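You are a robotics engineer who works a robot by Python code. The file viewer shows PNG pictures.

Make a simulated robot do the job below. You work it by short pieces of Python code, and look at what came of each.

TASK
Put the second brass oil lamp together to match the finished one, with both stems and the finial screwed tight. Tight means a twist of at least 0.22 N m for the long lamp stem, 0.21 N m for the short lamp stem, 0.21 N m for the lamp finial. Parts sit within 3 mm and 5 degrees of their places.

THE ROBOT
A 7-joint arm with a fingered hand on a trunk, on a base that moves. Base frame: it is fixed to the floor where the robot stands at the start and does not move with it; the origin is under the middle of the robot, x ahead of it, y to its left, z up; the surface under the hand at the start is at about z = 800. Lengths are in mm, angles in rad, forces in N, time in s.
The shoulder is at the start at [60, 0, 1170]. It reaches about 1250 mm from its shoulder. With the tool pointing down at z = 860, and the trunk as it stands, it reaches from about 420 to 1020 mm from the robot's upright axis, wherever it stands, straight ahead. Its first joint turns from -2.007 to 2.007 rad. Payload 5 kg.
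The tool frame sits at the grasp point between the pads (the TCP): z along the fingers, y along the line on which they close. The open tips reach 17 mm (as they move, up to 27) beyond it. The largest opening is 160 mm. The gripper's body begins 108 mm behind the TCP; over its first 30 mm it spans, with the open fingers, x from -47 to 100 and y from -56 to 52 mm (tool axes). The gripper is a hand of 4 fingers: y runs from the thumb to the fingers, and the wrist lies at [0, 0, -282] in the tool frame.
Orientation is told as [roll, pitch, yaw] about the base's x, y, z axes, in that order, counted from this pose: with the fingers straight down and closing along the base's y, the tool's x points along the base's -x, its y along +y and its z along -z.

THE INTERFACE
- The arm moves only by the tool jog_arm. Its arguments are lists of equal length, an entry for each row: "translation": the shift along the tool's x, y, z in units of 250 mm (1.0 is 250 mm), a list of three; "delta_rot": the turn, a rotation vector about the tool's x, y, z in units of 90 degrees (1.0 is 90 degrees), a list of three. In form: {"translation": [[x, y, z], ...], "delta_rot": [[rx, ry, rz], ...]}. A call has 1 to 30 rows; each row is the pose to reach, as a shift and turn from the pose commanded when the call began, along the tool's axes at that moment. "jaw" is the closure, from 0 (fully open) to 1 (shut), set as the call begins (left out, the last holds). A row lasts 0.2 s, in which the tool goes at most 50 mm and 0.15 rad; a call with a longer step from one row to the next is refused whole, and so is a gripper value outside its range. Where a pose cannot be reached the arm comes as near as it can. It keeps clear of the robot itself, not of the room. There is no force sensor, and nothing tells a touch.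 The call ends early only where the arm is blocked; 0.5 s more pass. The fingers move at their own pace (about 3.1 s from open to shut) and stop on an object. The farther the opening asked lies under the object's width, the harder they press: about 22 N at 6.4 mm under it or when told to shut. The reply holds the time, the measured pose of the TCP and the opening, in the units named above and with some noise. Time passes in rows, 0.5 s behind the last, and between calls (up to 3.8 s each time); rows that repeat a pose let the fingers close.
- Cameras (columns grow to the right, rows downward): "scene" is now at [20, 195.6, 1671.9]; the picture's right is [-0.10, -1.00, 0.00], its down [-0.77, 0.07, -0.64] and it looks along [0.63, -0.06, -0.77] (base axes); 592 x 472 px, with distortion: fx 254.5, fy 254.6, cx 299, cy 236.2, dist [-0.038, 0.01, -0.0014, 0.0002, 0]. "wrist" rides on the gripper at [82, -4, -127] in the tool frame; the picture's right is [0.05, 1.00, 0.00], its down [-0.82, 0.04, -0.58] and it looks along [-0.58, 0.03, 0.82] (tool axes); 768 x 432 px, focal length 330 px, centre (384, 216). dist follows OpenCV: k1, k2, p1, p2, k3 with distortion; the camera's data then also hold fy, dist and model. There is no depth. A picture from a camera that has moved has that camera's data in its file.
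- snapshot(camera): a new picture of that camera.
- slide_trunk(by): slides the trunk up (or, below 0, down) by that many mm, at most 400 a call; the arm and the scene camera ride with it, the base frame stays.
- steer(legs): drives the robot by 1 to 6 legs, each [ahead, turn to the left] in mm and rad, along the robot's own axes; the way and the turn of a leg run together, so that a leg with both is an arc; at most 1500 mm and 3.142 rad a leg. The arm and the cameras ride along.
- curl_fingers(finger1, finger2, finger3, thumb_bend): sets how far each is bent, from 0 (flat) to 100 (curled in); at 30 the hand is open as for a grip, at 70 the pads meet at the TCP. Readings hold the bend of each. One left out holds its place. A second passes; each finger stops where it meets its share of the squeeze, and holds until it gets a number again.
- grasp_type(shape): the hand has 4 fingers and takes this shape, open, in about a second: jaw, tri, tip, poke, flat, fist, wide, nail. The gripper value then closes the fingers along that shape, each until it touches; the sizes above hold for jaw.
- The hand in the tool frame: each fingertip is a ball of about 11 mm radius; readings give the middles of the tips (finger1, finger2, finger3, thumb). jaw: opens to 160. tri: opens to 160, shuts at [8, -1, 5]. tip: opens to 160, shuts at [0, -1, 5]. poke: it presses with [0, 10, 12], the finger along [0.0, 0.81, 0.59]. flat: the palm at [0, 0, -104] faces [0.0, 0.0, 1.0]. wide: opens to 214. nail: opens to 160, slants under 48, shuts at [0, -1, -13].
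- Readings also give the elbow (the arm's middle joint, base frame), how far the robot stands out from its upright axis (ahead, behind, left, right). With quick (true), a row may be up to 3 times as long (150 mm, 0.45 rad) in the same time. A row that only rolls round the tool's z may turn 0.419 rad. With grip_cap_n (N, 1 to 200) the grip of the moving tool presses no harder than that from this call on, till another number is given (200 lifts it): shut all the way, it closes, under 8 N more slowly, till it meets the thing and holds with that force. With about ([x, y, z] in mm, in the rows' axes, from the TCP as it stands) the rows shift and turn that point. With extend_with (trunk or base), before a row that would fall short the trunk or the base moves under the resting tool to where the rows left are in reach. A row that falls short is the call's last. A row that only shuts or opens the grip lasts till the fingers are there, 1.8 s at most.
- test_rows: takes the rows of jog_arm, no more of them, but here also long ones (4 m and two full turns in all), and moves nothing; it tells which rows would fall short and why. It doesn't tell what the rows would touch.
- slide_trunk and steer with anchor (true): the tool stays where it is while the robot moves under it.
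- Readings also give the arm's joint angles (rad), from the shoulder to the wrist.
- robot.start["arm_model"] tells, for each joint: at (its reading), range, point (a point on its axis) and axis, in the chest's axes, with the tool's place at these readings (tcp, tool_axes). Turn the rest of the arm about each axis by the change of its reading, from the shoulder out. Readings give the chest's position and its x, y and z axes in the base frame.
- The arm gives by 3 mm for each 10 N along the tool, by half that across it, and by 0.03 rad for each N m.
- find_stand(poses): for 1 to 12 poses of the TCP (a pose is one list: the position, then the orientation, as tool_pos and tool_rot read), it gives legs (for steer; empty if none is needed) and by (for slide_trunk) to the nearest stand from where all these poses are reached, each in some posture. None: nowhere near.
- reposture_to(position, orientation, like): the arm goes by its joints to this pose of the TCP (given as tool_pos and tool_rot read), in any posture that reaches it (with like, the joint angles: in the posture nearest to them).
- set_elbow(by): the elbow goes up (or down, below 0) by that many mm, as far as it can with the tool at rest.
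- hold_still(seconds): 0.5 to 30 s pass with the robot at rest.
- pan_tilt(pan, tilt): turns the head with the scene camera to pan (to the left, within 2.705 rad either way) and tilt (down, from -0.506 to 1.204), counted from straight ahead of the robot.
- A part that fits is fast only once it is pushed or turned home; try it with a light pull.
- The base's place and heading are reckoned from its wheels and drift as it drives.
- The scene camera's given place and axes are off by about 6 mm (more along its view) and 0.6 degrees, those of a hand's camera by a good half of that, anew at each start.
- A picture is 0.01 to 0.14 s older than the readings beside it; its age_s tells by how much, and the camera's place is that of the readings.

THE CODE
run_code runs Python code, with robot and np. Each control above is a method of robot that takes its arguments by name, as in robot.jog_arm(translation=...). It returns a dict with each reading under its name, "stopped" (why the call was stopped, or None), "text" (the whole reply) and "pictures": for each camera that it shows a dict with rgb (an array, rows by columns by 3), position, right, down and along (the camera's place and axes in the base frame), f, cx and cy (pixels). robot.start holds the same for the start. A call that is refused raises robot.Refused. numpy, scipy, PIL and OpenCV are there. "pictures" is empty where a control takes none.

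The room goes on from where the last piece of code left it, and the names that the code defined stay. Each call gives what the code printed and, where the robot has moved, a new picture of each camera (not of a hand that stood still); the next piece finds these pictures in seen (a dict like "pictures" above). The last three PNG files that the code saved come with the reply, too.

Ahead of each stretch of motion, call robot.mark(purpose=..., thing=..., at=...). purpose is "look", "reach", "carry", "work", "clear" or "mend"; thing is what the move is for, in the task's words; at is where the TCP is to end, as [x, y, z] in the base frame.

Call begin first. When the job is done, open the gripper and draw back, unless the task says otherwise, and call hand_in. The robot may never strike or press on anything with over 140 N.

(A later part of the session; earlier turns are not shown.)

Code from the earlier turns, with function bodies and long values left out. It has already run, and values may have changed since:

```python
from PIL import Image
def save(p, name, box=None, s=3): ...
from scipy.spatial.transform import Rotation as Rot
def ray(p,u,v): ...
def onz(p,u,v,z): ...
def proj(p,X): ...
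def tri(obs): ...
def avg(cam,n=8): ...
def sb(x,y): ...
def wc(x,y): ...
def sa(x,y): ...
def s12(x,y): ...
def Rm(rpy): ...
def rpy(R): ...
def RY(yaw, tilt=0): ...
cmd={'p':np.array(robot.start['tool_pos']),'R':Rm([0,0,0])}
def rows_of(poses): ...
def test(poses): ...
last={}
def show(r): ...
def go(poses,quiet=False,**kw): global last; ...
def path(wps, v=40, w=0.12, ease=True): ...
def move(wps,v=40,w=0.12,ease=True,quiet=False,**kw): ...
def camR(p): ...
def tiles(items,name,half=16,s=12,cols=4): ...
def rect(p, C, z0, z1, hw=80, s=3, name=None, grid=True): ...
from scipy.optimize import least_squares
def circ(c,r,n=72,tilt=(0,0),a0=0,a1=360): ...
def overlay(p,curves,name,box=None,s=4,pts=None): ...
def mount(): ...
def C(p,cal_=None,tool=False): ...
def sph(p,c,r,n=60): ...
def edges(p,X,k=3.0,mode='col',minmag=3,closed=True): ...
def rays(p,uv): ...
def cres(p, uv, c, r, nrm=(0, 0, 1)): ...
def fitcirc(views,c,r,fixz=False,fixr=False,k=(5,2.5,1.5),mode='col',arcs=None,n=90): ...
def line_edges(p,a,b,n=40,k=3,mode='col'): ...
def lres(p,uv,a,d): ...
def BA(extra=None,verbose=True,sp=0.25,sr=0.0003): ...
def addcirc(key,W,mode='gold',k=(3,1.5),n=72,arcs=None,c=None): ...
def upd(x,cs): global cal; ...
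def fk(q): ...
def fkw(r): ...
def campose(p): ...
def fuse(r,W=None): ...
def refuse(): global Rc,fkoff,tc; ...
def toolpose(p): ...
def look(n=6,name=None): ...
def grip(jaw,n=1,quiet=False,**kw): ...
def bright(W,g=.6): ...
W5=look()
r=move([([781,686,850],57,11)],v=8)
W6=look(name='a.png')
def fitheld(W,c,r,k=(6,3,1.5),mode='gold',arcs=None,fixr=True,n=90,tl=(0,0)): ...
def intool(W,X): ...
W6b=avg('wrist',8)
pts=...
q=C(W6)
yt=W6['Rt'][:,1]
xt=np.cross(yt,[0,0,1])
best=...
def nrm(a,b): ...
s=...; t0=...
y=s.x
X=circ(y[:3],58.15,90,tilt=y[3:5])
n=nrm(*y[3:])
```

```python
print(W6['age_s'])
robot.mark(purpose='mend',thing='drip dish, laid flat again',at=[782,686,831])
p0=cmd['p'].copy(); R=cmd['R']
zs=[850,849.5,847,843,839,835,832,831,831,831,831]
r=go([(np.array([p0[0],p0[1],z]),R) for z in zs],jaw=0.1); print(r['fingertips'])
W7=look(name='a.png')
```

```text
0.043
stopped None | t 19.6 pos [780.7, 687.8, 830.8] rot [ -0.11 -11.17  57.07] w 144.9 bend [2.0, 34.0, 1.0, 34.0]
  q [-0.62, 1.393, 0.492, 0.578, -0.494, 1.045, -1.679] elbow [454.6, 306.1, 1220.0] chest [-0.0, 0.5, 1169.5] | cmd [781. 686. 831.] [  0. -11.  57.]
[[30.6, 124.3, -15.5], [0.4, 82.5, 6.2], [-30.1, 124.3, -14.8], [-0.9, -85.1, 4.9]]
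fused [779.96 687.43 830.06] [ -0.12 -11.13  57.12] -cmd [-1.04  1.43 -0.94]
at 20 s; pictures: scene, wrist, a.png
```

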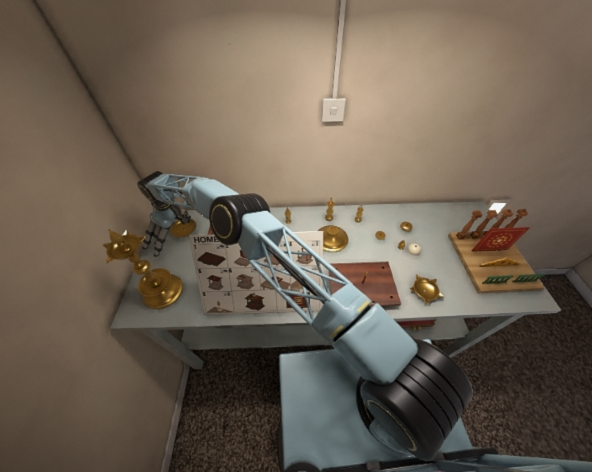

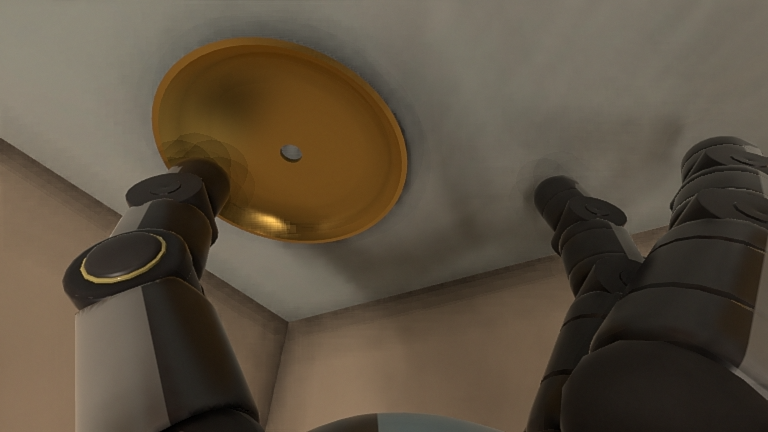

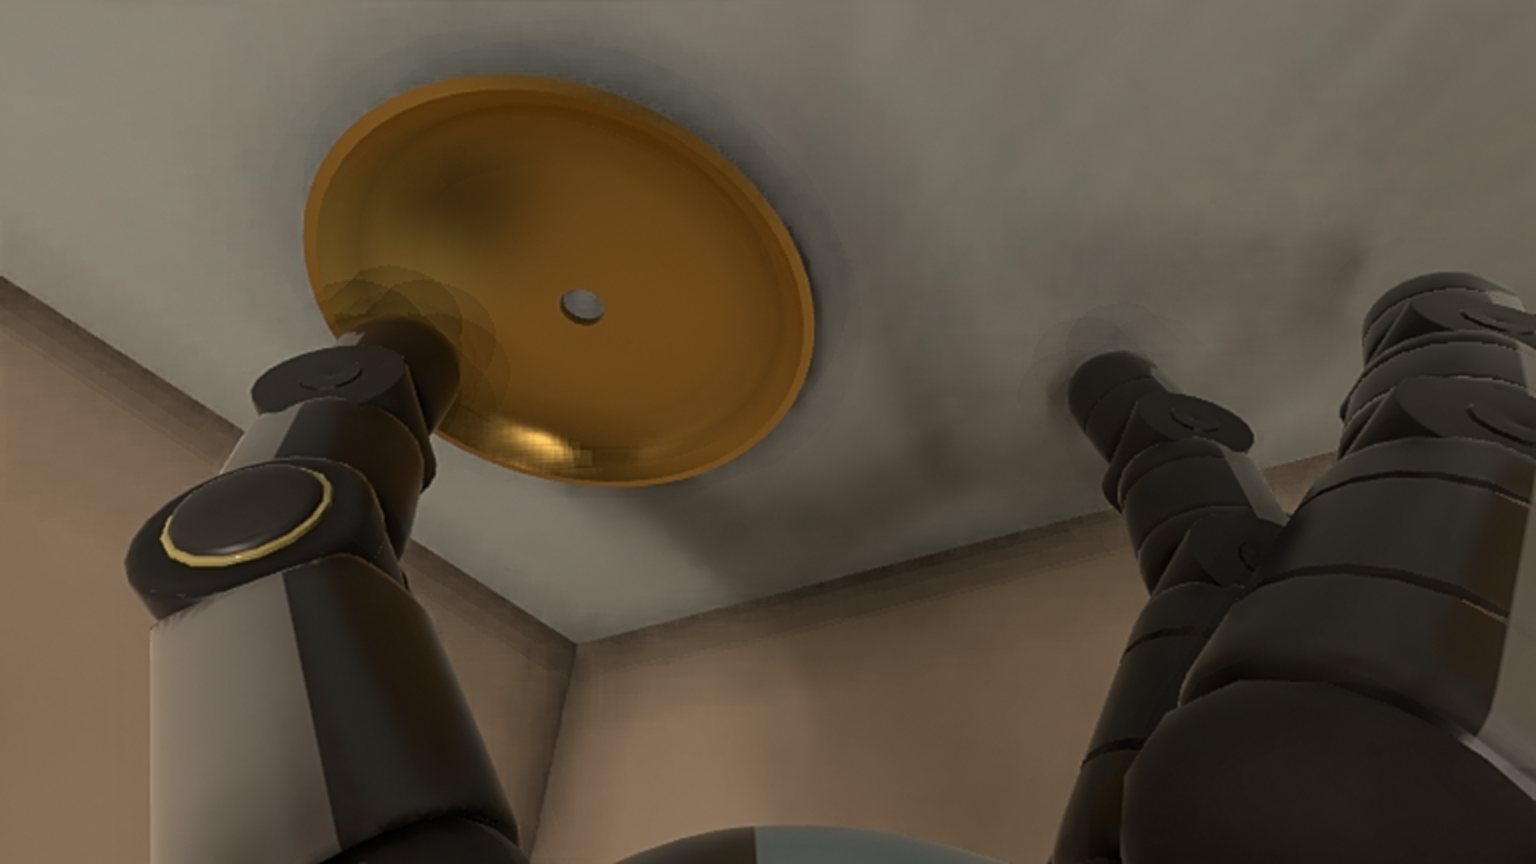

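```python
c0=onz(C(W7),*wc(582,306),799); print(c0)
x_,E,m=fitheld(W7,[c0[0],c0[1],811],58.15,arcs=[(20,300)]); print(x_[:3],np.degrees(x_[3:5]),m)
dish=x_[:3].copy()
print(fitcirc([C(W7)],c0,4.94,fixz=True,n=24,k=(3,1.5),mode='gold')[0])
q=C(W7,tool=True)
a=overlay(bright(q),[sph(q,last['fingertips'][1],11)],None,box=(505,140,625,250),s=7)
b=overlay(bright(q),[sph(q,last['fingertips'][3],13)],None,box=(140,120,260,230),s=7)
Image.fromarray(np.hstack([b,a])).save('a.png')
overlay(C(W7),[circ(dish,58.15)],'b.png',s=4,pts=E)
print(last['text'])
```

```text
[820.37 658.86 799.  ]
[819.77 658.81 811.33] [-0.18  0.52] 0.14934007227454843
[819.89 658.63 799.     4.91]
clock: 19.6
tool_pos: [780.7, 687.8, 830.8]
tool_rot: [-0.002, -0.195, 0.996]
gripper_width: 144.9
shape: tip
bend: [2.0, 34.0, 1.0, 34.0]
fingertips: [[30.6, 124.3, -15.5], [0.4, 82.5, 6.2], [-30.1, 124.3, -14.8], [-0.9, -85.1, 4.9]]
joint angles: [-0.62, 1.393, 0.492, 0.578, -0.494, 1.045, -1.679]
elbow: [454.6, 306.1, 1220.0]
joints allow a turn about the tool's z of: [4.887, -1.396]
trunk travel left (down, up): [-525.0, 465.0]
robot x, y, heading: [1.8, 0.3, 0.002]
stands out: [873.0, 310.0, 795.0, 350.0]
chest position: [-0.0, 0.5, 1169.5]
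chest axes: [[1.0, 0.0, -0.0001], [0.0, 1.0, -0.0004], [0.0001, 0.0004, 1.0]]
head pan, tilt: [-0.096, 0.88]
at 20 s; pictures: a.png, b.png
```

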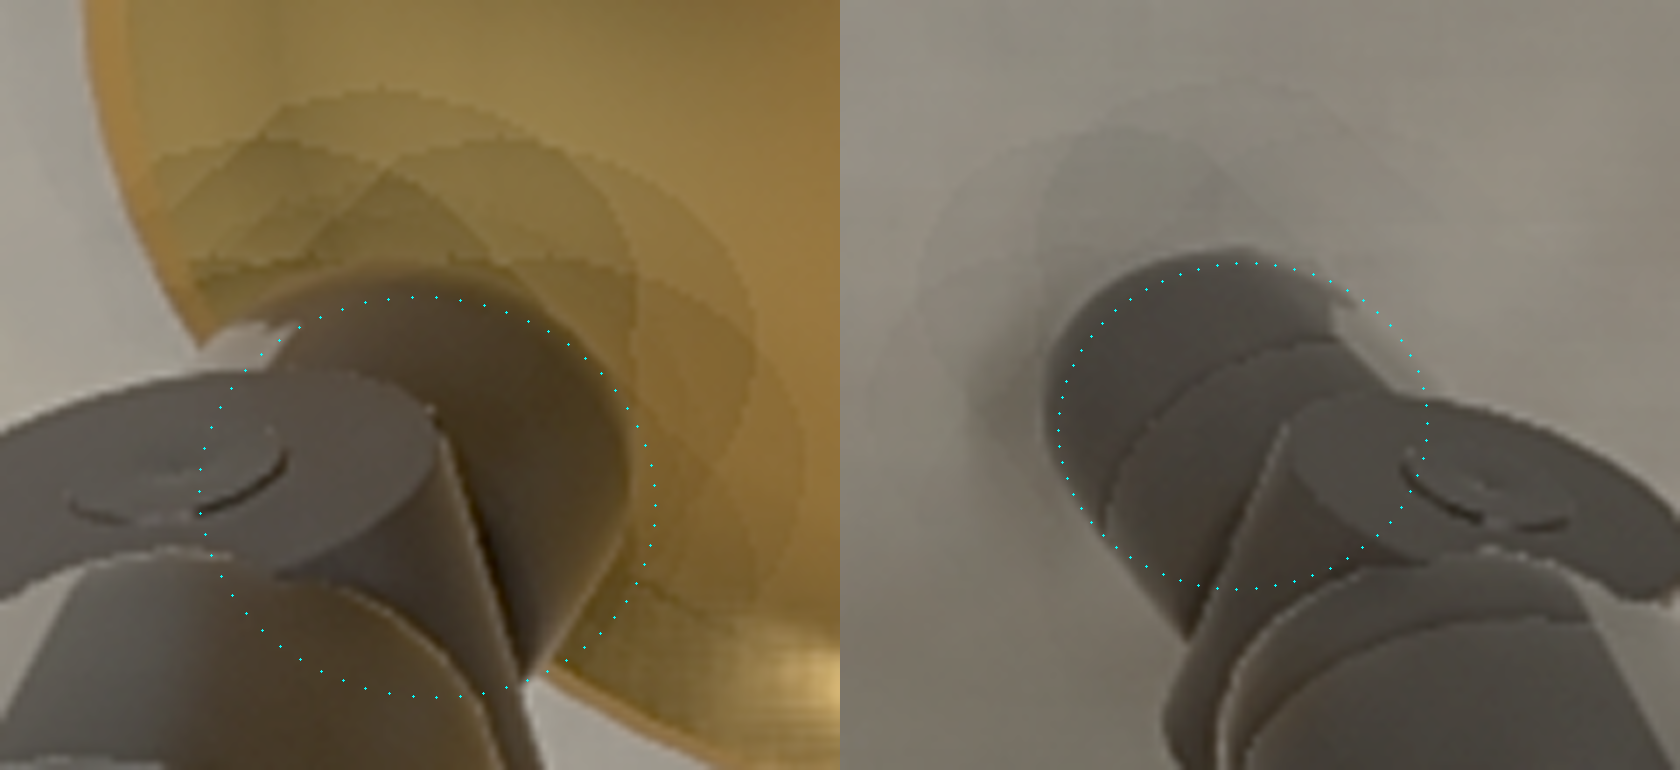

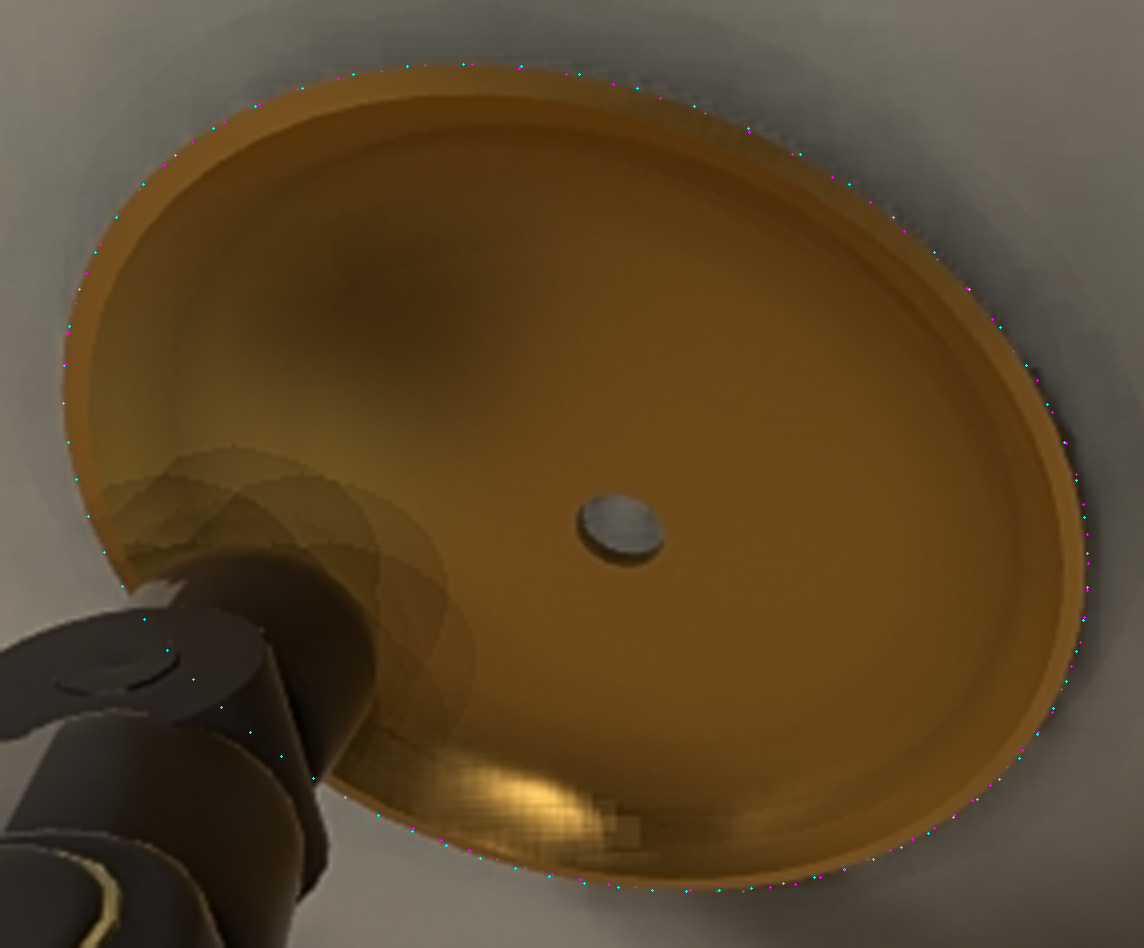

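```python
def RYr(yaw,tilt,roll): return RY(yaw,tilt)@Rot.from_rotvec([np.radians(roll),0,0]).as_matrix()
Rg=RYr(48,13,-0.6); print(Rg[:,1], Rg[:,2])
tgt=dish-Rg[:,2]*4.5+np.array([1.0,-1.0,0]); tgt[2]=817.0; print(tgt)
poses,y=path([([790,680,838],55,11.5),([tgt[0]-2,tgt[1],838],48,13),([tgt[0],tgt[1],824],48,13)],v=16)
poses+=[(tgt+[0,0,3],Rg),(tgt,Rg)]
t=test(poses)['text']; print(t)
if t.startswith('every'):
    r=go(poses,jaw=0.16); cmd['yaw']=48; print(r['fingertips'])
    W8=look(name='a.png')
    x_,E,m=fitheld(W8,dish,58.15,arcs=[(-15,115),(160,295)]); print(x_[:3],np.degrees(x_[3:5]),m,intool(W8,x_[:3]))
```

```text
[-0.74  0.67  0.01] [ 0.14  0.17 -0.97]
[820.12 657.03 817.  ]
every row is in reach
fingertips at the last pose, as now bent (base frame): [[705.0, 716.0, 827.0], [758.0, 714.0, 812.0], [744.0, 760.0, 840.0], [883.0, 602.0, 812.0]]
stopped None | t 21.3 pos [819.2, 659.4, 818.6] rot [  0.23 -12.83  47.9 ] w 133.4 bend [1.0, 37.0, 1.0, 37.0]
  q [-0.586, 1.41, 0.461, 0.562, -0.48, 1.005, -1.569] elbow [467.1, 290.0, 1210.0] chest [-0.1, 0.4, 1169.6] | cmd [820.12 657.03 817.  ] [  0.6 -13.   48. ]
[[30.6, 125.0, -14.8], [-0.2, 76.9, 6.5], [-30.1, 125.5, -15.1], [0.0, -80.5, 4.1]]
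fused [818.98 658.27 818.27] [  0.3  -12.83  47.9 ] -cmd [-1.14  1.24  1.27]
[820.64 658.85 811.74] [0.59 0.07] 0.09843091182689923 [-0.06 -0.88  6.7 ]
at 21 s; pictures: scene, wrist, a.png
```

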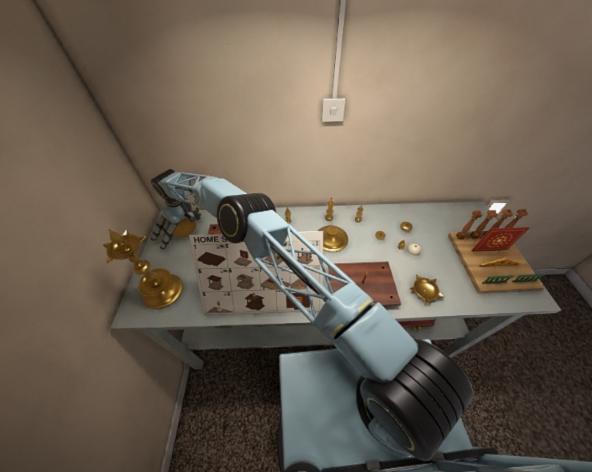

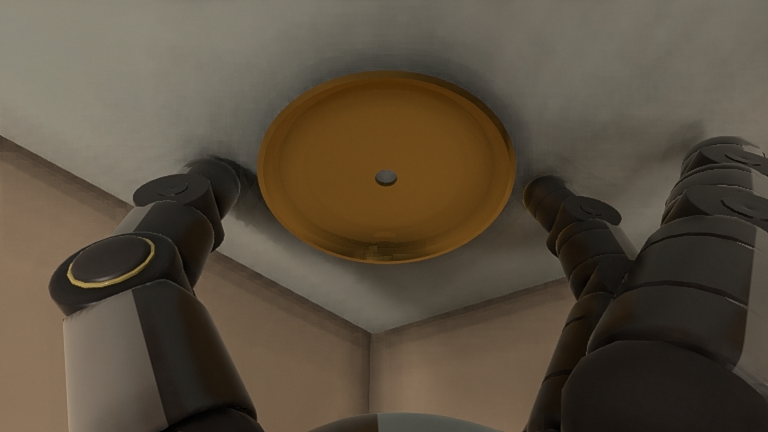

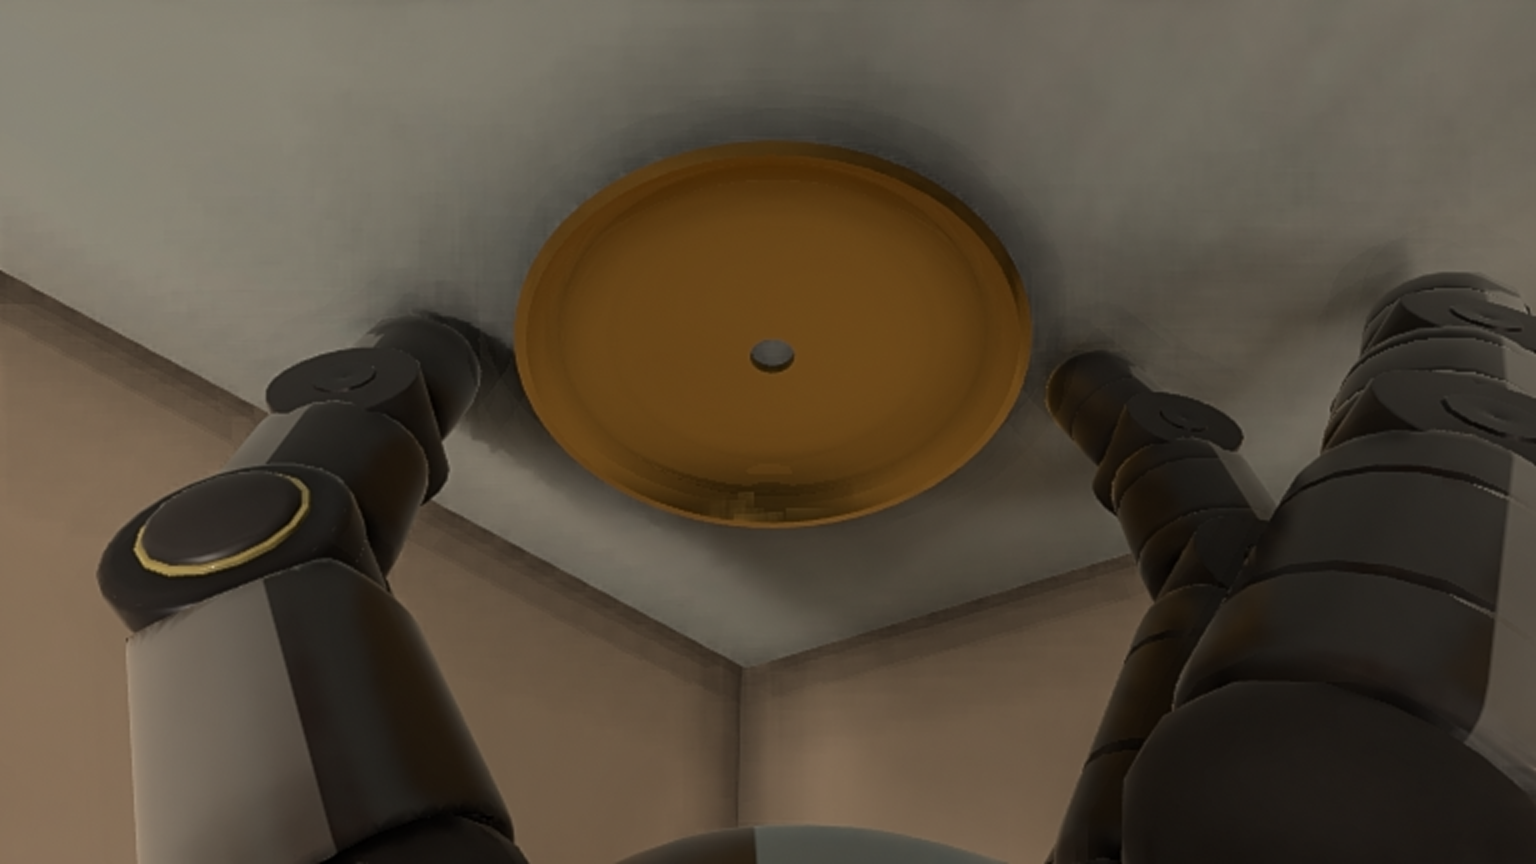

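```python
p=cmd['p']+[0,0,1.0]
r=go([(p,cmd['R'])]*5,jaw=1-105/160); print(r['fingertips'])
W9=look()
def tipview(W,name):
    a=overlay(bright(W),[],None,box=(190,135,290,235),s=7); b=overlay(bright(W),[],None,box=(480,135,580,235),s=7)
    Image.fromarray(np.hstack([a,b])).save(name)
tipview(W9,'a.png')
x_,E,m=fitheld(W9,dish,58.15,arcs=[(-15,115),(160,295)]); print(x_[:3],np.degrees(x_[3:5]),m,intool(W9,x_[:3]))
```

```text
stopped None | t 22.8 pos [818.8, 659.4, 818.5] rot [  0.23 -12.83  47.9 ] w 104.9 bend [14.0, 45.0, 14.0, 43.0]
  q [-0.585, 1.408, 0.461, 0.565, -0.48, 1.004, -1.569] elbow [464.4, 291.2, 1212.5] chest [-0.1, 0.3, 1169.5] | cmd [820.12 657.03 818.  ] [  0.6 -13.   48. ]
[[29.8, 109.9, -2.5], [0.0, 61.1, 5.8], [-29.8, 111.3, -4.6], [0.2, -70.0, 3.9]]
fused [819.01 658.17 818.51] [  0.29 -12.81  47.91] -cmd [-1.12  1.14  0.51]
[823.43 657.   811.34] [1.36 0.83] 0.09261934681167963 [-0.45 -4.1   7.44]
at 23 s; pictures: scene, wrist, a.png
```

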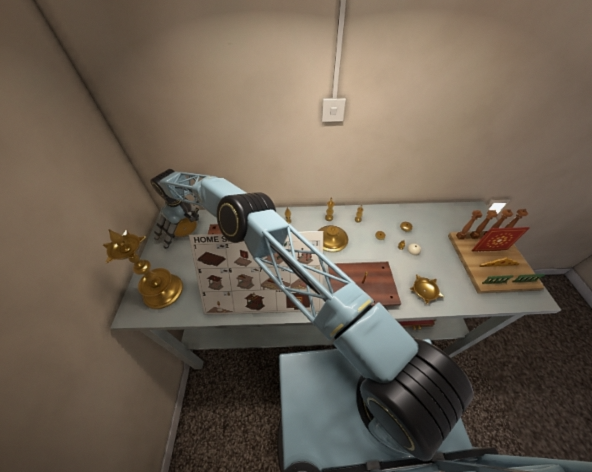

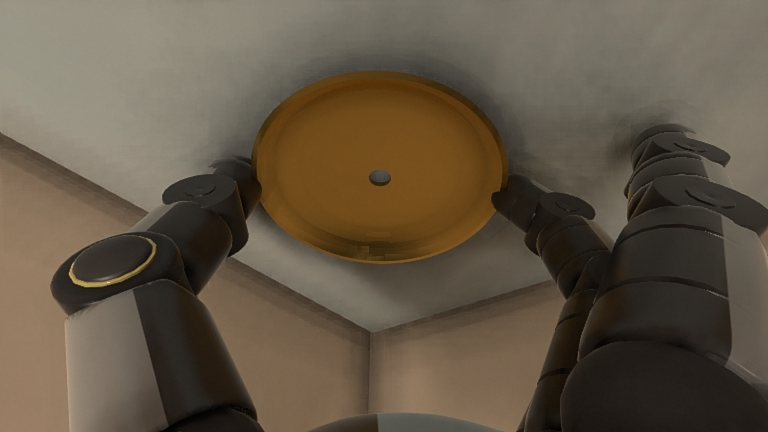

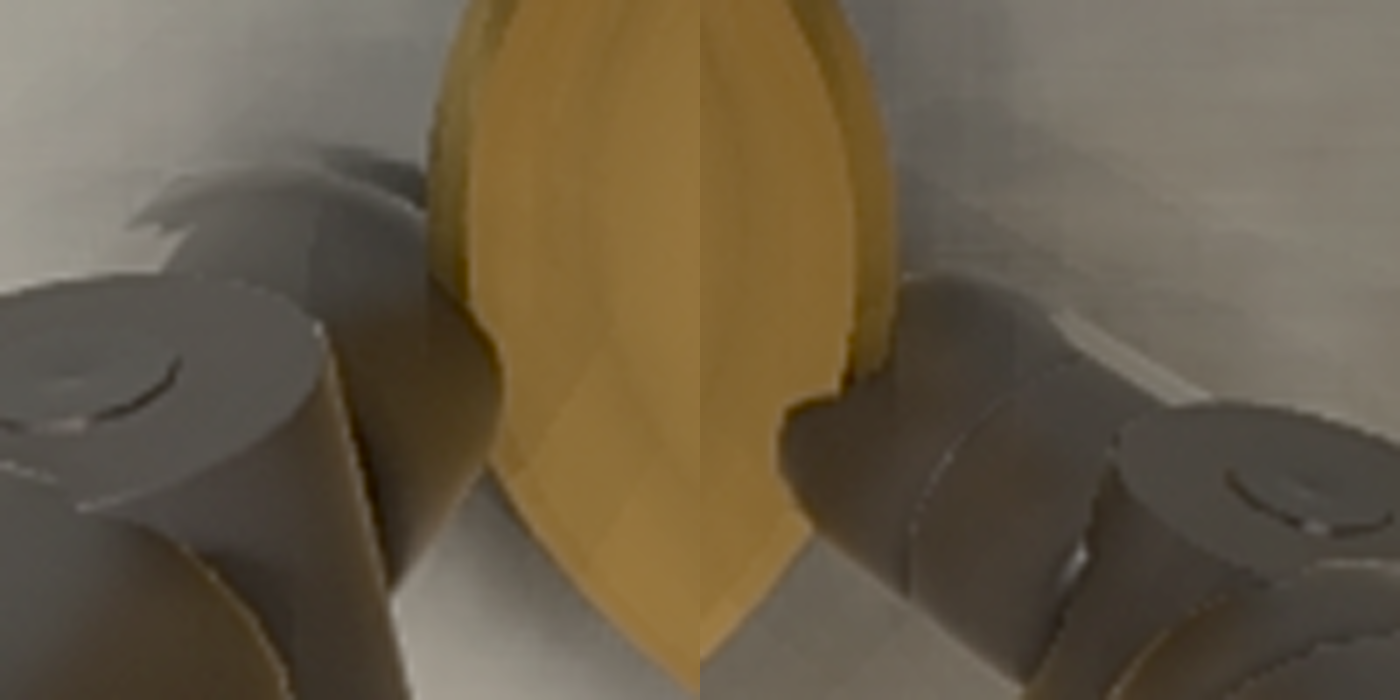

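```python
r=grip(1-101/160,n=3)
W9=look()
tipview(W9,'a.png')
x_,E,m=fitheld(W9,x_[:3],58.15,arcs=[(-15,115),(160,295)]); print(x_[:3],np.degrees(x_[3:5]),m,intool(W9,x_[:3]))
```

```text
stopped None | t 24.0 pos [821.0, 657.7, 821.0] rot [  0.17 -13.06  47.9 ] w 94.7 bend [26.0, 55.0, 27.0, 40.0]
  q [-0.583, 1.403, 0.459, 0.576, -0.482, 0.995, -1.566] elbow [464.5, 293.5, 1217.1] chest [-0.2, 0.3, 1169.6] | cmd [820.12 657.03 818.  ] [  0.6 -13.   48. ]
  tips [[30.2, 95.5, 4.1], [0.4, 40.4, 4.6], [-30.1, 94.9, 5.5], [0.1, -61.8, 5.6]]
fused [820.05 657.46 820.06] [  0.17 -13.03  47.87] -cmd [-0.08  0.43  2.06]
[824.92 668.12 819.04] [-10.3    6.62] 0.5850120656686051 [-10.66   3.53   3.52]
at 24 s; pictures: scene, wrist, a.png
```

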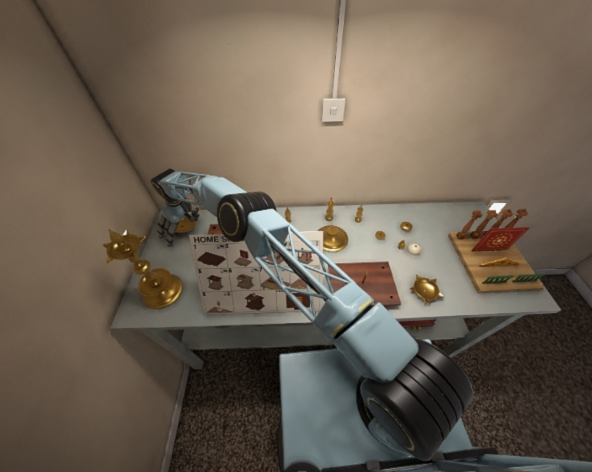

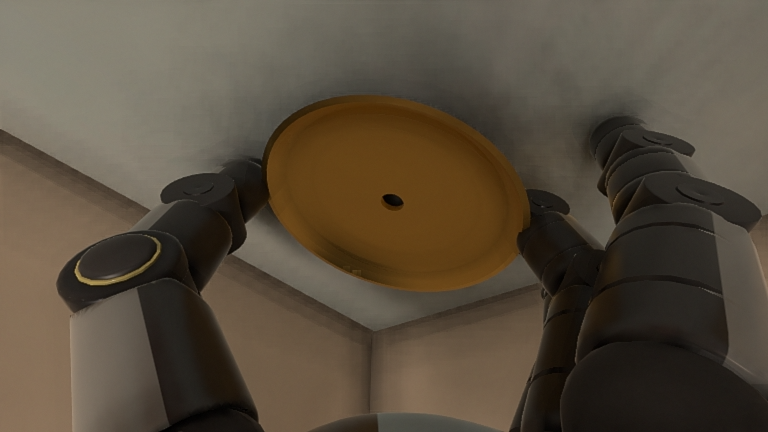

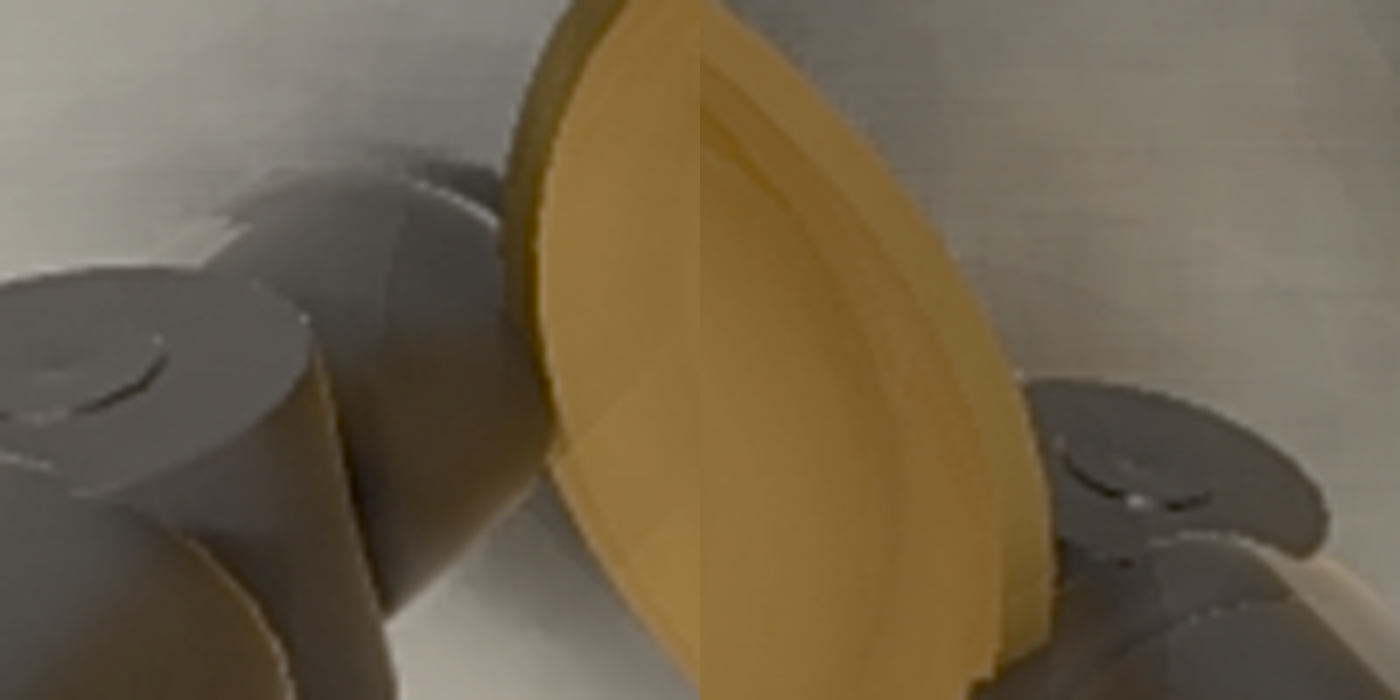

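```python
def fitpts(W,pts,c0,tl,r=58.15):
    q=C(W); f=lambda y: cres(q,np.array(pts,float),y[:3],r,nrm(y[3],y[4]))
    s=least_squares(f,[*c0,*tl],loss='soft_l1',x_scale=[1,1,1,.02,.02]); return s.x,s.cost
yt=W9['Rt'][:,1]
pts=[(263,160),(275,127),(310,103),(360,95),(420,103),(480,135),(515,175),(529,210),(505,268),(440,291),(370,281),(315,255),(275,212)]
y,c=fitpts(W9,pts,dish+[0,0,15],(np.cross([0,0,1],-yt)*.35)[:2]); print(y[:3],np.degrees(y[3:]),c)
x_,E,m=fitheld(W9,y[:3],58.15,arcs=[(-15,115),(160,295)],tl=y[3:5],k=(3,1.5)); print(x_[:3],np.degrees(x_[3:5]),m,intool(W9,x_[:3]))
def held_report(W,x_,r):
    n=nrm(*x_[3:5]); X=circ(x_[:3],x_[5],90,tilt=x_[3:5])
    print('lowest',X[X[:,2].argmin()],'tilt',np.degrees(np.arccos(n[2])),'normal in tool',W['Rt'].T@n,'centre in tool',intool(W,x_[:3]))
    for t in r['fingertips']:
        P=W['P']+W['Rt']@t; d=P-x_[:3]; print(P,'above rim plane %.1f radial %.1f'%(d@n,np.linalg.norm(d-n*(d@n))))
held_report(W9,x_,last)
overlay(bright(C(W9)),[circ(x_[:3],58.15,90,tilt=x_[3:5])],'a.png',box=(130,70,660,340),s=3)
save(bright(avg('scene',8)),'b.png',(140,190,220,260),12)
```

```text
[822.69 658.7  828.12] [ 9.66 11.9 ] 2.4026837849976657
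[822.32 659.12 828.23] [ 9.23 11.13] 0.13682566744986482 [-4.53 -0.55 -7.34]
lowest [865.45 622.92 813.7 ] tilt 14.463119898512405 normal in tool [-0.23 -0.25 -0.94] centre in tool [-4.53 -0.55 -7.34]
[730.05 700.34 809.54] above rim plane -42.4 radial 93.6
[790.49 685.02 815.6 ] above rim plane -22.5 radial 36.6
[770.11 743.74 821.76] above rim plane -29.8 radial 95.1
[866.68 616.91 814.39] above rim plane 1.9 radial 62.7
at 24 s; pictures: a.png, b.png
```

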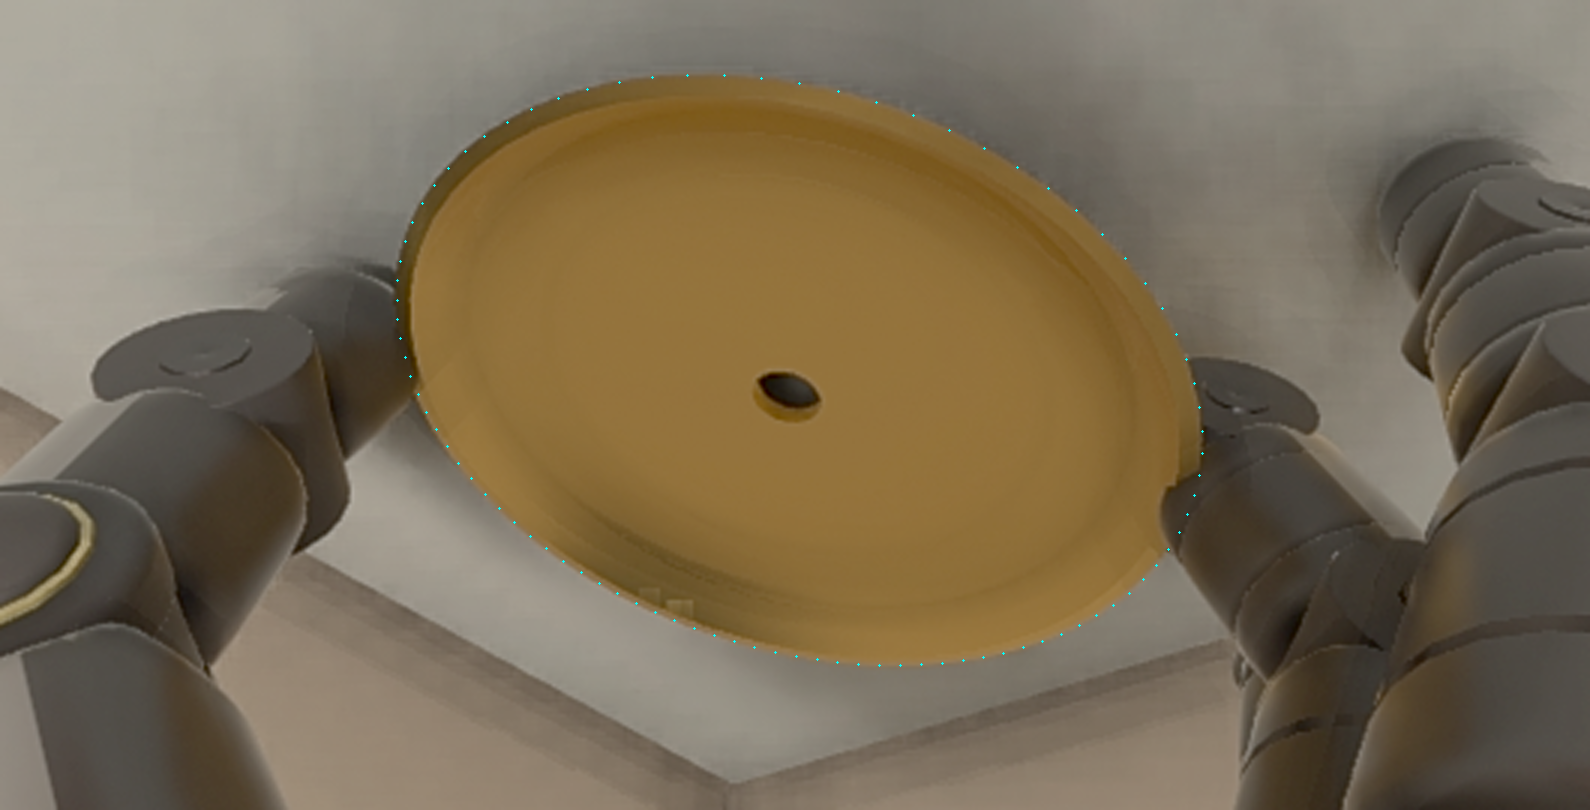

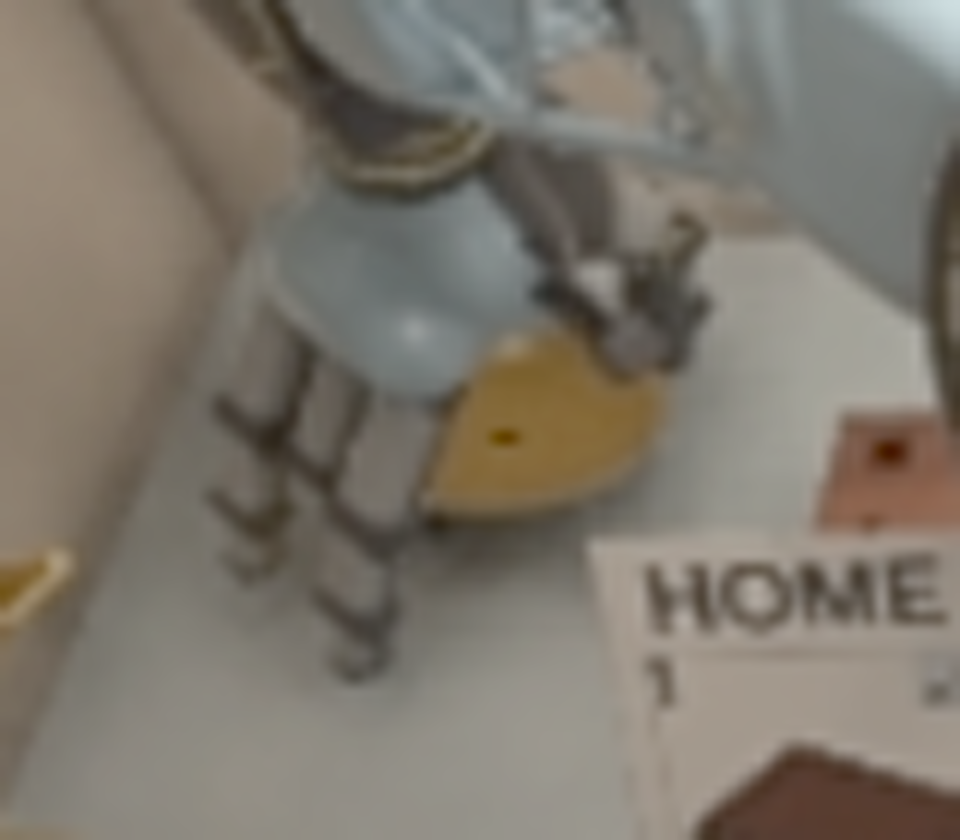

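```python
robot.mark(purpose='carry',thing='drip dish onto the lamp foot',at=[699,-2,868])
p=cmd['p'].copy()
r=go([(p+[0,0,z],cmd['R']) for z in (2,6,11,15)]); print(r['fingertips'])
W10=look()
def refit_held(W,Wprev,xprev,arcs_tool=((-60,60),(120,240)),k=(5,2.5,1.5),r=None,mode='gold',**kw):
    # carry the last in-hand pose over to the new tool pose and refit; arcs are given about the tool's x axis
    c=W['P']+W['Rt']@intool(Wprev,xprev[:3]); n=W['Rt']@Wprev['Rt'].T@nrm(*xprev[3:5])
    ax=np.cross([0,0,1],n); s=np.linalg.norm(ax); tl=(ax/max(s,1e-9)*np.arcsin(s))[:2]
    a=np.degrees(np.arctan2(W['Rt'][1,0],W['Rt'][0,0]))
    return fitheld(W,c,xprev[5],k=k,arcs=[(a+a0,a+a1) for a0,a1 in arcs_tool],tl=tl,mode=mode,**kw)
xd,E,m=refit_held(W10,W9,x_); print(m); held_report(W10,xd,last)
overlay(bright(C(W10)),[circ(xd[:3],58.15,90,tilt=xd[3:5])],'a.png',box=(130,70,660,340),s=3)
```

```text
stopped None | t 25.3 pos [820.6, 656.5, 834.0] rot [  0.57 -13.12  47.96] w 100.3 bend [3.0, 45.0, 3.0, 44.0]
  q [-0.574, 1.381, 0.464, 0.595, -0.476, 0.998, -1.567] elbow [465.5, 286.1, 1223.9] chest [0.1, 0.5, 1169.5] | cmd [820.12 657.03 833.  ] [  0.6 -13.   48. ]
[[29.6, 122.3, -12.0], [0.5, 60.1, 6.1], [-30.2, 121.5, -13.6], [-0.6, -64.6, 3.8]]
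fused [820.05 656.21 832.99] [  0.56 -13.11  47.87] -cmd [-0.07 -0.82 -0.01]
0.5197475631134596
lowest [853.27 611.21 817.06] tilt 18.746353139986713 normal in tool [-0.12 -0.3  -0.95] centre in tool [-6.34 -2.42 -1.38]
[708.09 714.56 839.13] above rim plane -31.6 radial 126.3
[775.95 697.13 827.51] above rim plane -26.6 radial 57.5
[747.52 756.94 854.24] above rim plane -22.4 radial 124.8
[869.   614.08 828.8 ] above rim plane 12.9 radial 61.3
at 25 s; pictures: scene, wrist, a.png
```

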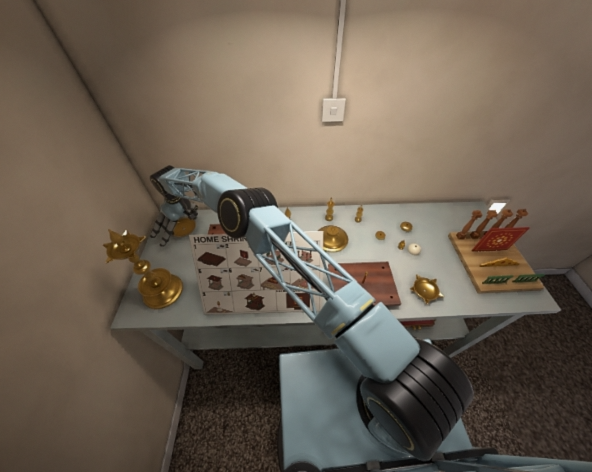

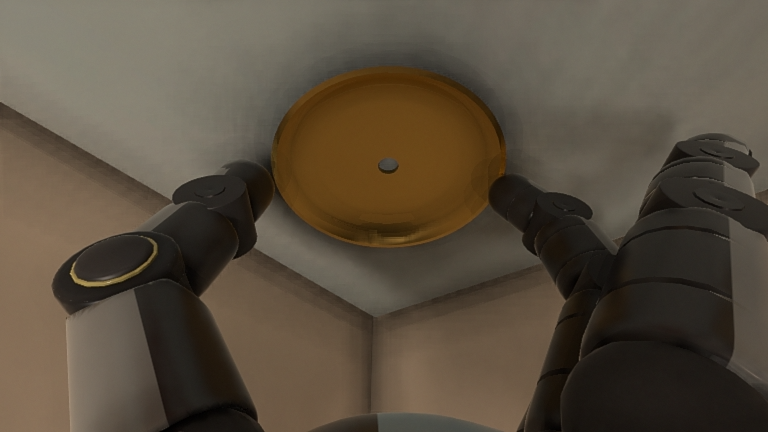

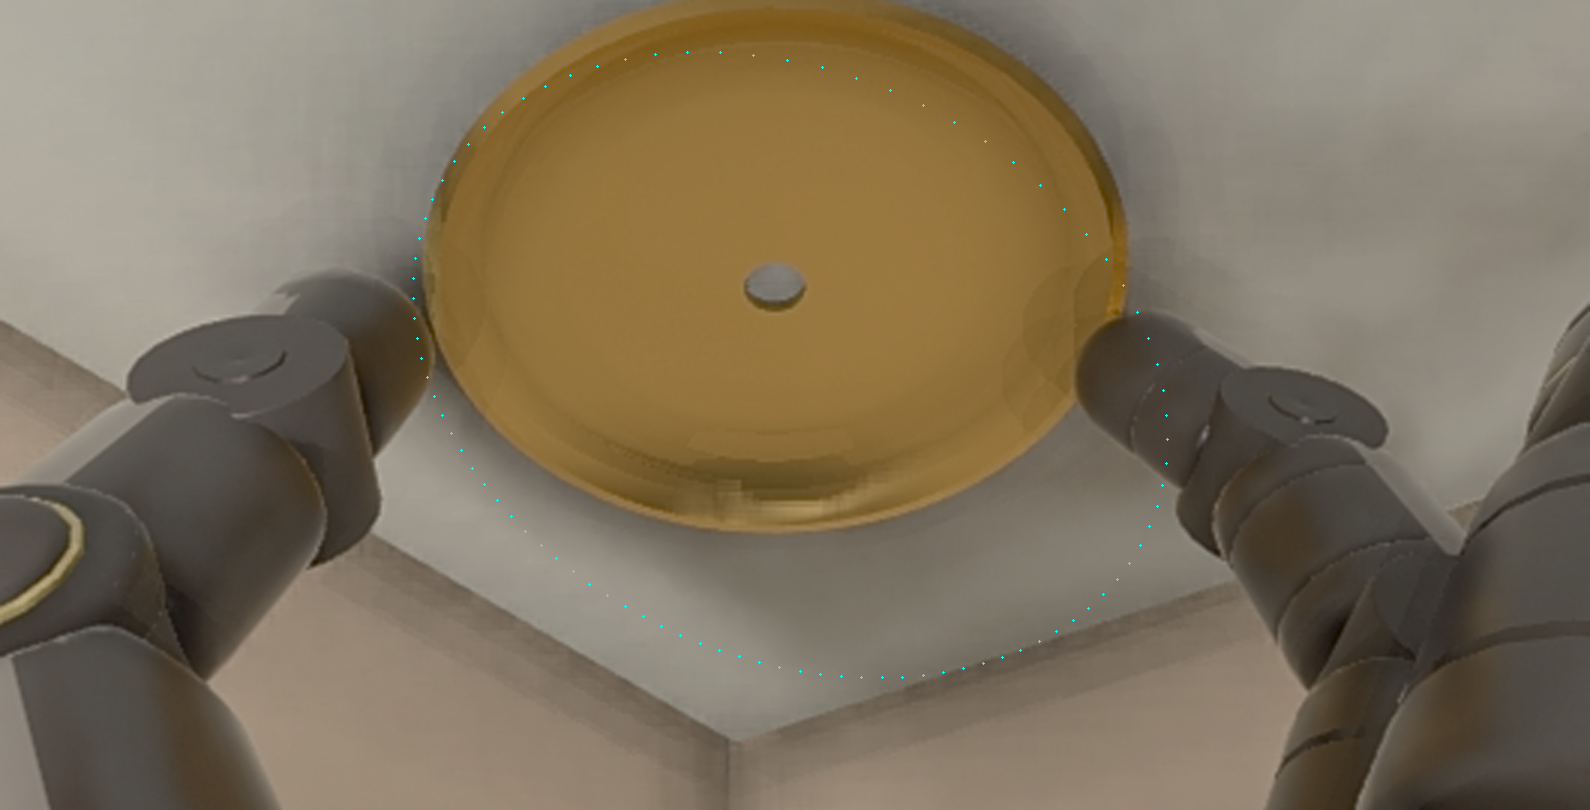

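```python
c0=onz(C(W10),388,165,799)
x_,E,m=fitheld(W10,[c0[0],c0[1],811.3],58.15,arcs=[(-15,115),(160,295)]); print(x_[:3],np.degrees(x_[3:5]),m)
dish=x_[:3].copy()
Rg=RYr(48,13,-1.2)
tgt=dish-Rg[:,2]*4.5+Rg[:,1]*2.0+np.array([0.7,-0.5,0]); tgt[2]=820.3; print(tgt)
robot.mark(purpose='mend',thing='drip dish, gripped anew',at=list(map(float,tgt)))
p=cmd['p'].copy()
r=go([(p,cmd['R']),((p+tgt)/2*[1,1,0]+[0,0,833],Rg),(tgt+[0,0,11],Rg),(tgt+[0,0,6],Rg),(tgt+[0,0,2],Rg),(tgt,Rg)],jaw=1-126/160); print(r['fingertips'])
W11=look()
x_,E,m=fitheld(W11,dish,58.15,arcs=[(-15,115),(160,295)]); held_report(W11,x_,last)
```

```text
[824.17 661.9  810.63] [ 0.61 -0.26] 0.08482696166234809
[822.77 661.92 820.3 ]
stopped None | t 27.9 pos [822.5, 663.8, 819.6] rot [  1.43 -13.24  47.78] w 122.7 bend [3.0, 39.0, 3.0, 40.0]
  q [-0.59, 1.431, 0.473, 0.513, -0.468, 1.023, -1.59] elbow [468.6, 295.5, 1204.8] chest [0.2, 0.6, 1169.5] | cmd [822.77 661.92 820.3 ] [  1.2 -13.   48. ]
[[29.6, 122.3, -12.0], [-0.4, 73.1, 6.5], [-30.2, 121.5, -13.6], [-0.4, -75.0, 5.0]]
fused [822.13 663.51 819.19] [  1.27 -13.15  47.77] -cmd [-0.64  1.59 -1.11]
lowest [829.62 604.95 810.12] tilt 0.5817483084452861 normal in tool [-0.22  0.01 -0.98] centre in tool [ 1.53 -1.72  8.31]
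[710.17 721.68 826.77] above rim plane 15.4 radial 127.8
[768.92 713.83 814.53] above rim plane 3.3 radial 74.8
[749.68 763.98 841.92] above rim plane 30.1 radial 125.5
[878.85 614.6  812.79] above rim plane 2.6 radial 73.3
at 28 s; pictures: scene, wrist
```

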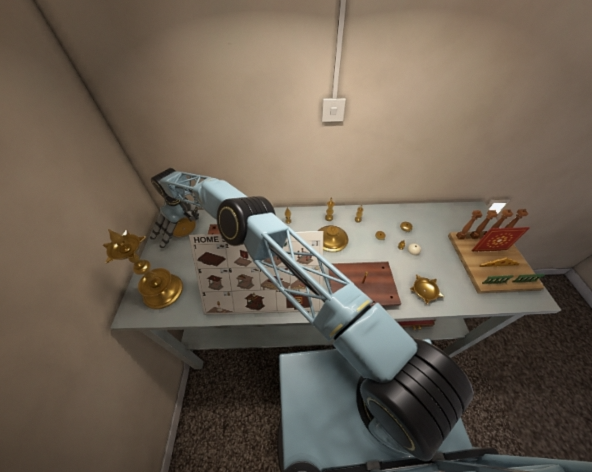

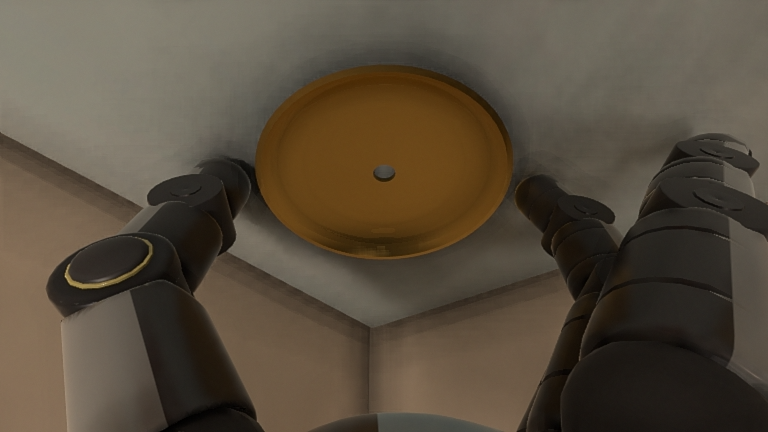

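```python
p=cmd['p']+[0,0,0.4]
r=go([(p,cmd['R'])]*7,jaw=1.0,grip_cap_n=5); print(r['fingertips'])
W12=look(); tipview(W12,'a.png')
xd,E,m=fitheld(W12,dish,58.15,arcs=[(-15,115),(160,295)]); print(m); held_report(W12,xd,last)
```

```text
stopped None | t 30.4 pos [822.3, 663.2, 820.5] rot [  1.55 -13.24  47.78] w 108.8 bend [12.0, 43.0, 12.0, 42.0]
  q [-0.588, 1.429, 0.475, 0.515, -0.466, 1.025, -1.592] elbow [465.3, 294.5, 1200.6] chest [0.1, 0.5, 1169.5] | cmd [822.77 661.92 820.7 ] [  1.2 -13.   48. ]
[[30.2, 109.9, -2.9], [-0.2, 63.8, 6.2], [-29.5, 110.8, -2.0], [0.0, -68.6, 5.1]]
fused [822.08 663.03 820.85] [  1.47 -13.17  47.78] -cmd [-0.69  1.11  0.15]
0.10055533733669353
lowest [822.28 603.62 810.72] tilt 0.6802628208297498 normal in tool [-0.22  0.02 -0.98] centre in tool [ 1.63 -2.76  9.25]
[720.14 714.07 819.53] above rim plane 7.5 radial 116.6
[775.56 706.91 816.45] above rim plane 4.5 radial 66.5
[758.65 757.88 832.28] above rim plane 19.7 radial 116.6
[873.82 618.2  814.18] above rim plane 3.3 radial 65.9
at 30 s; pictures: scene, wrist, a.png
```

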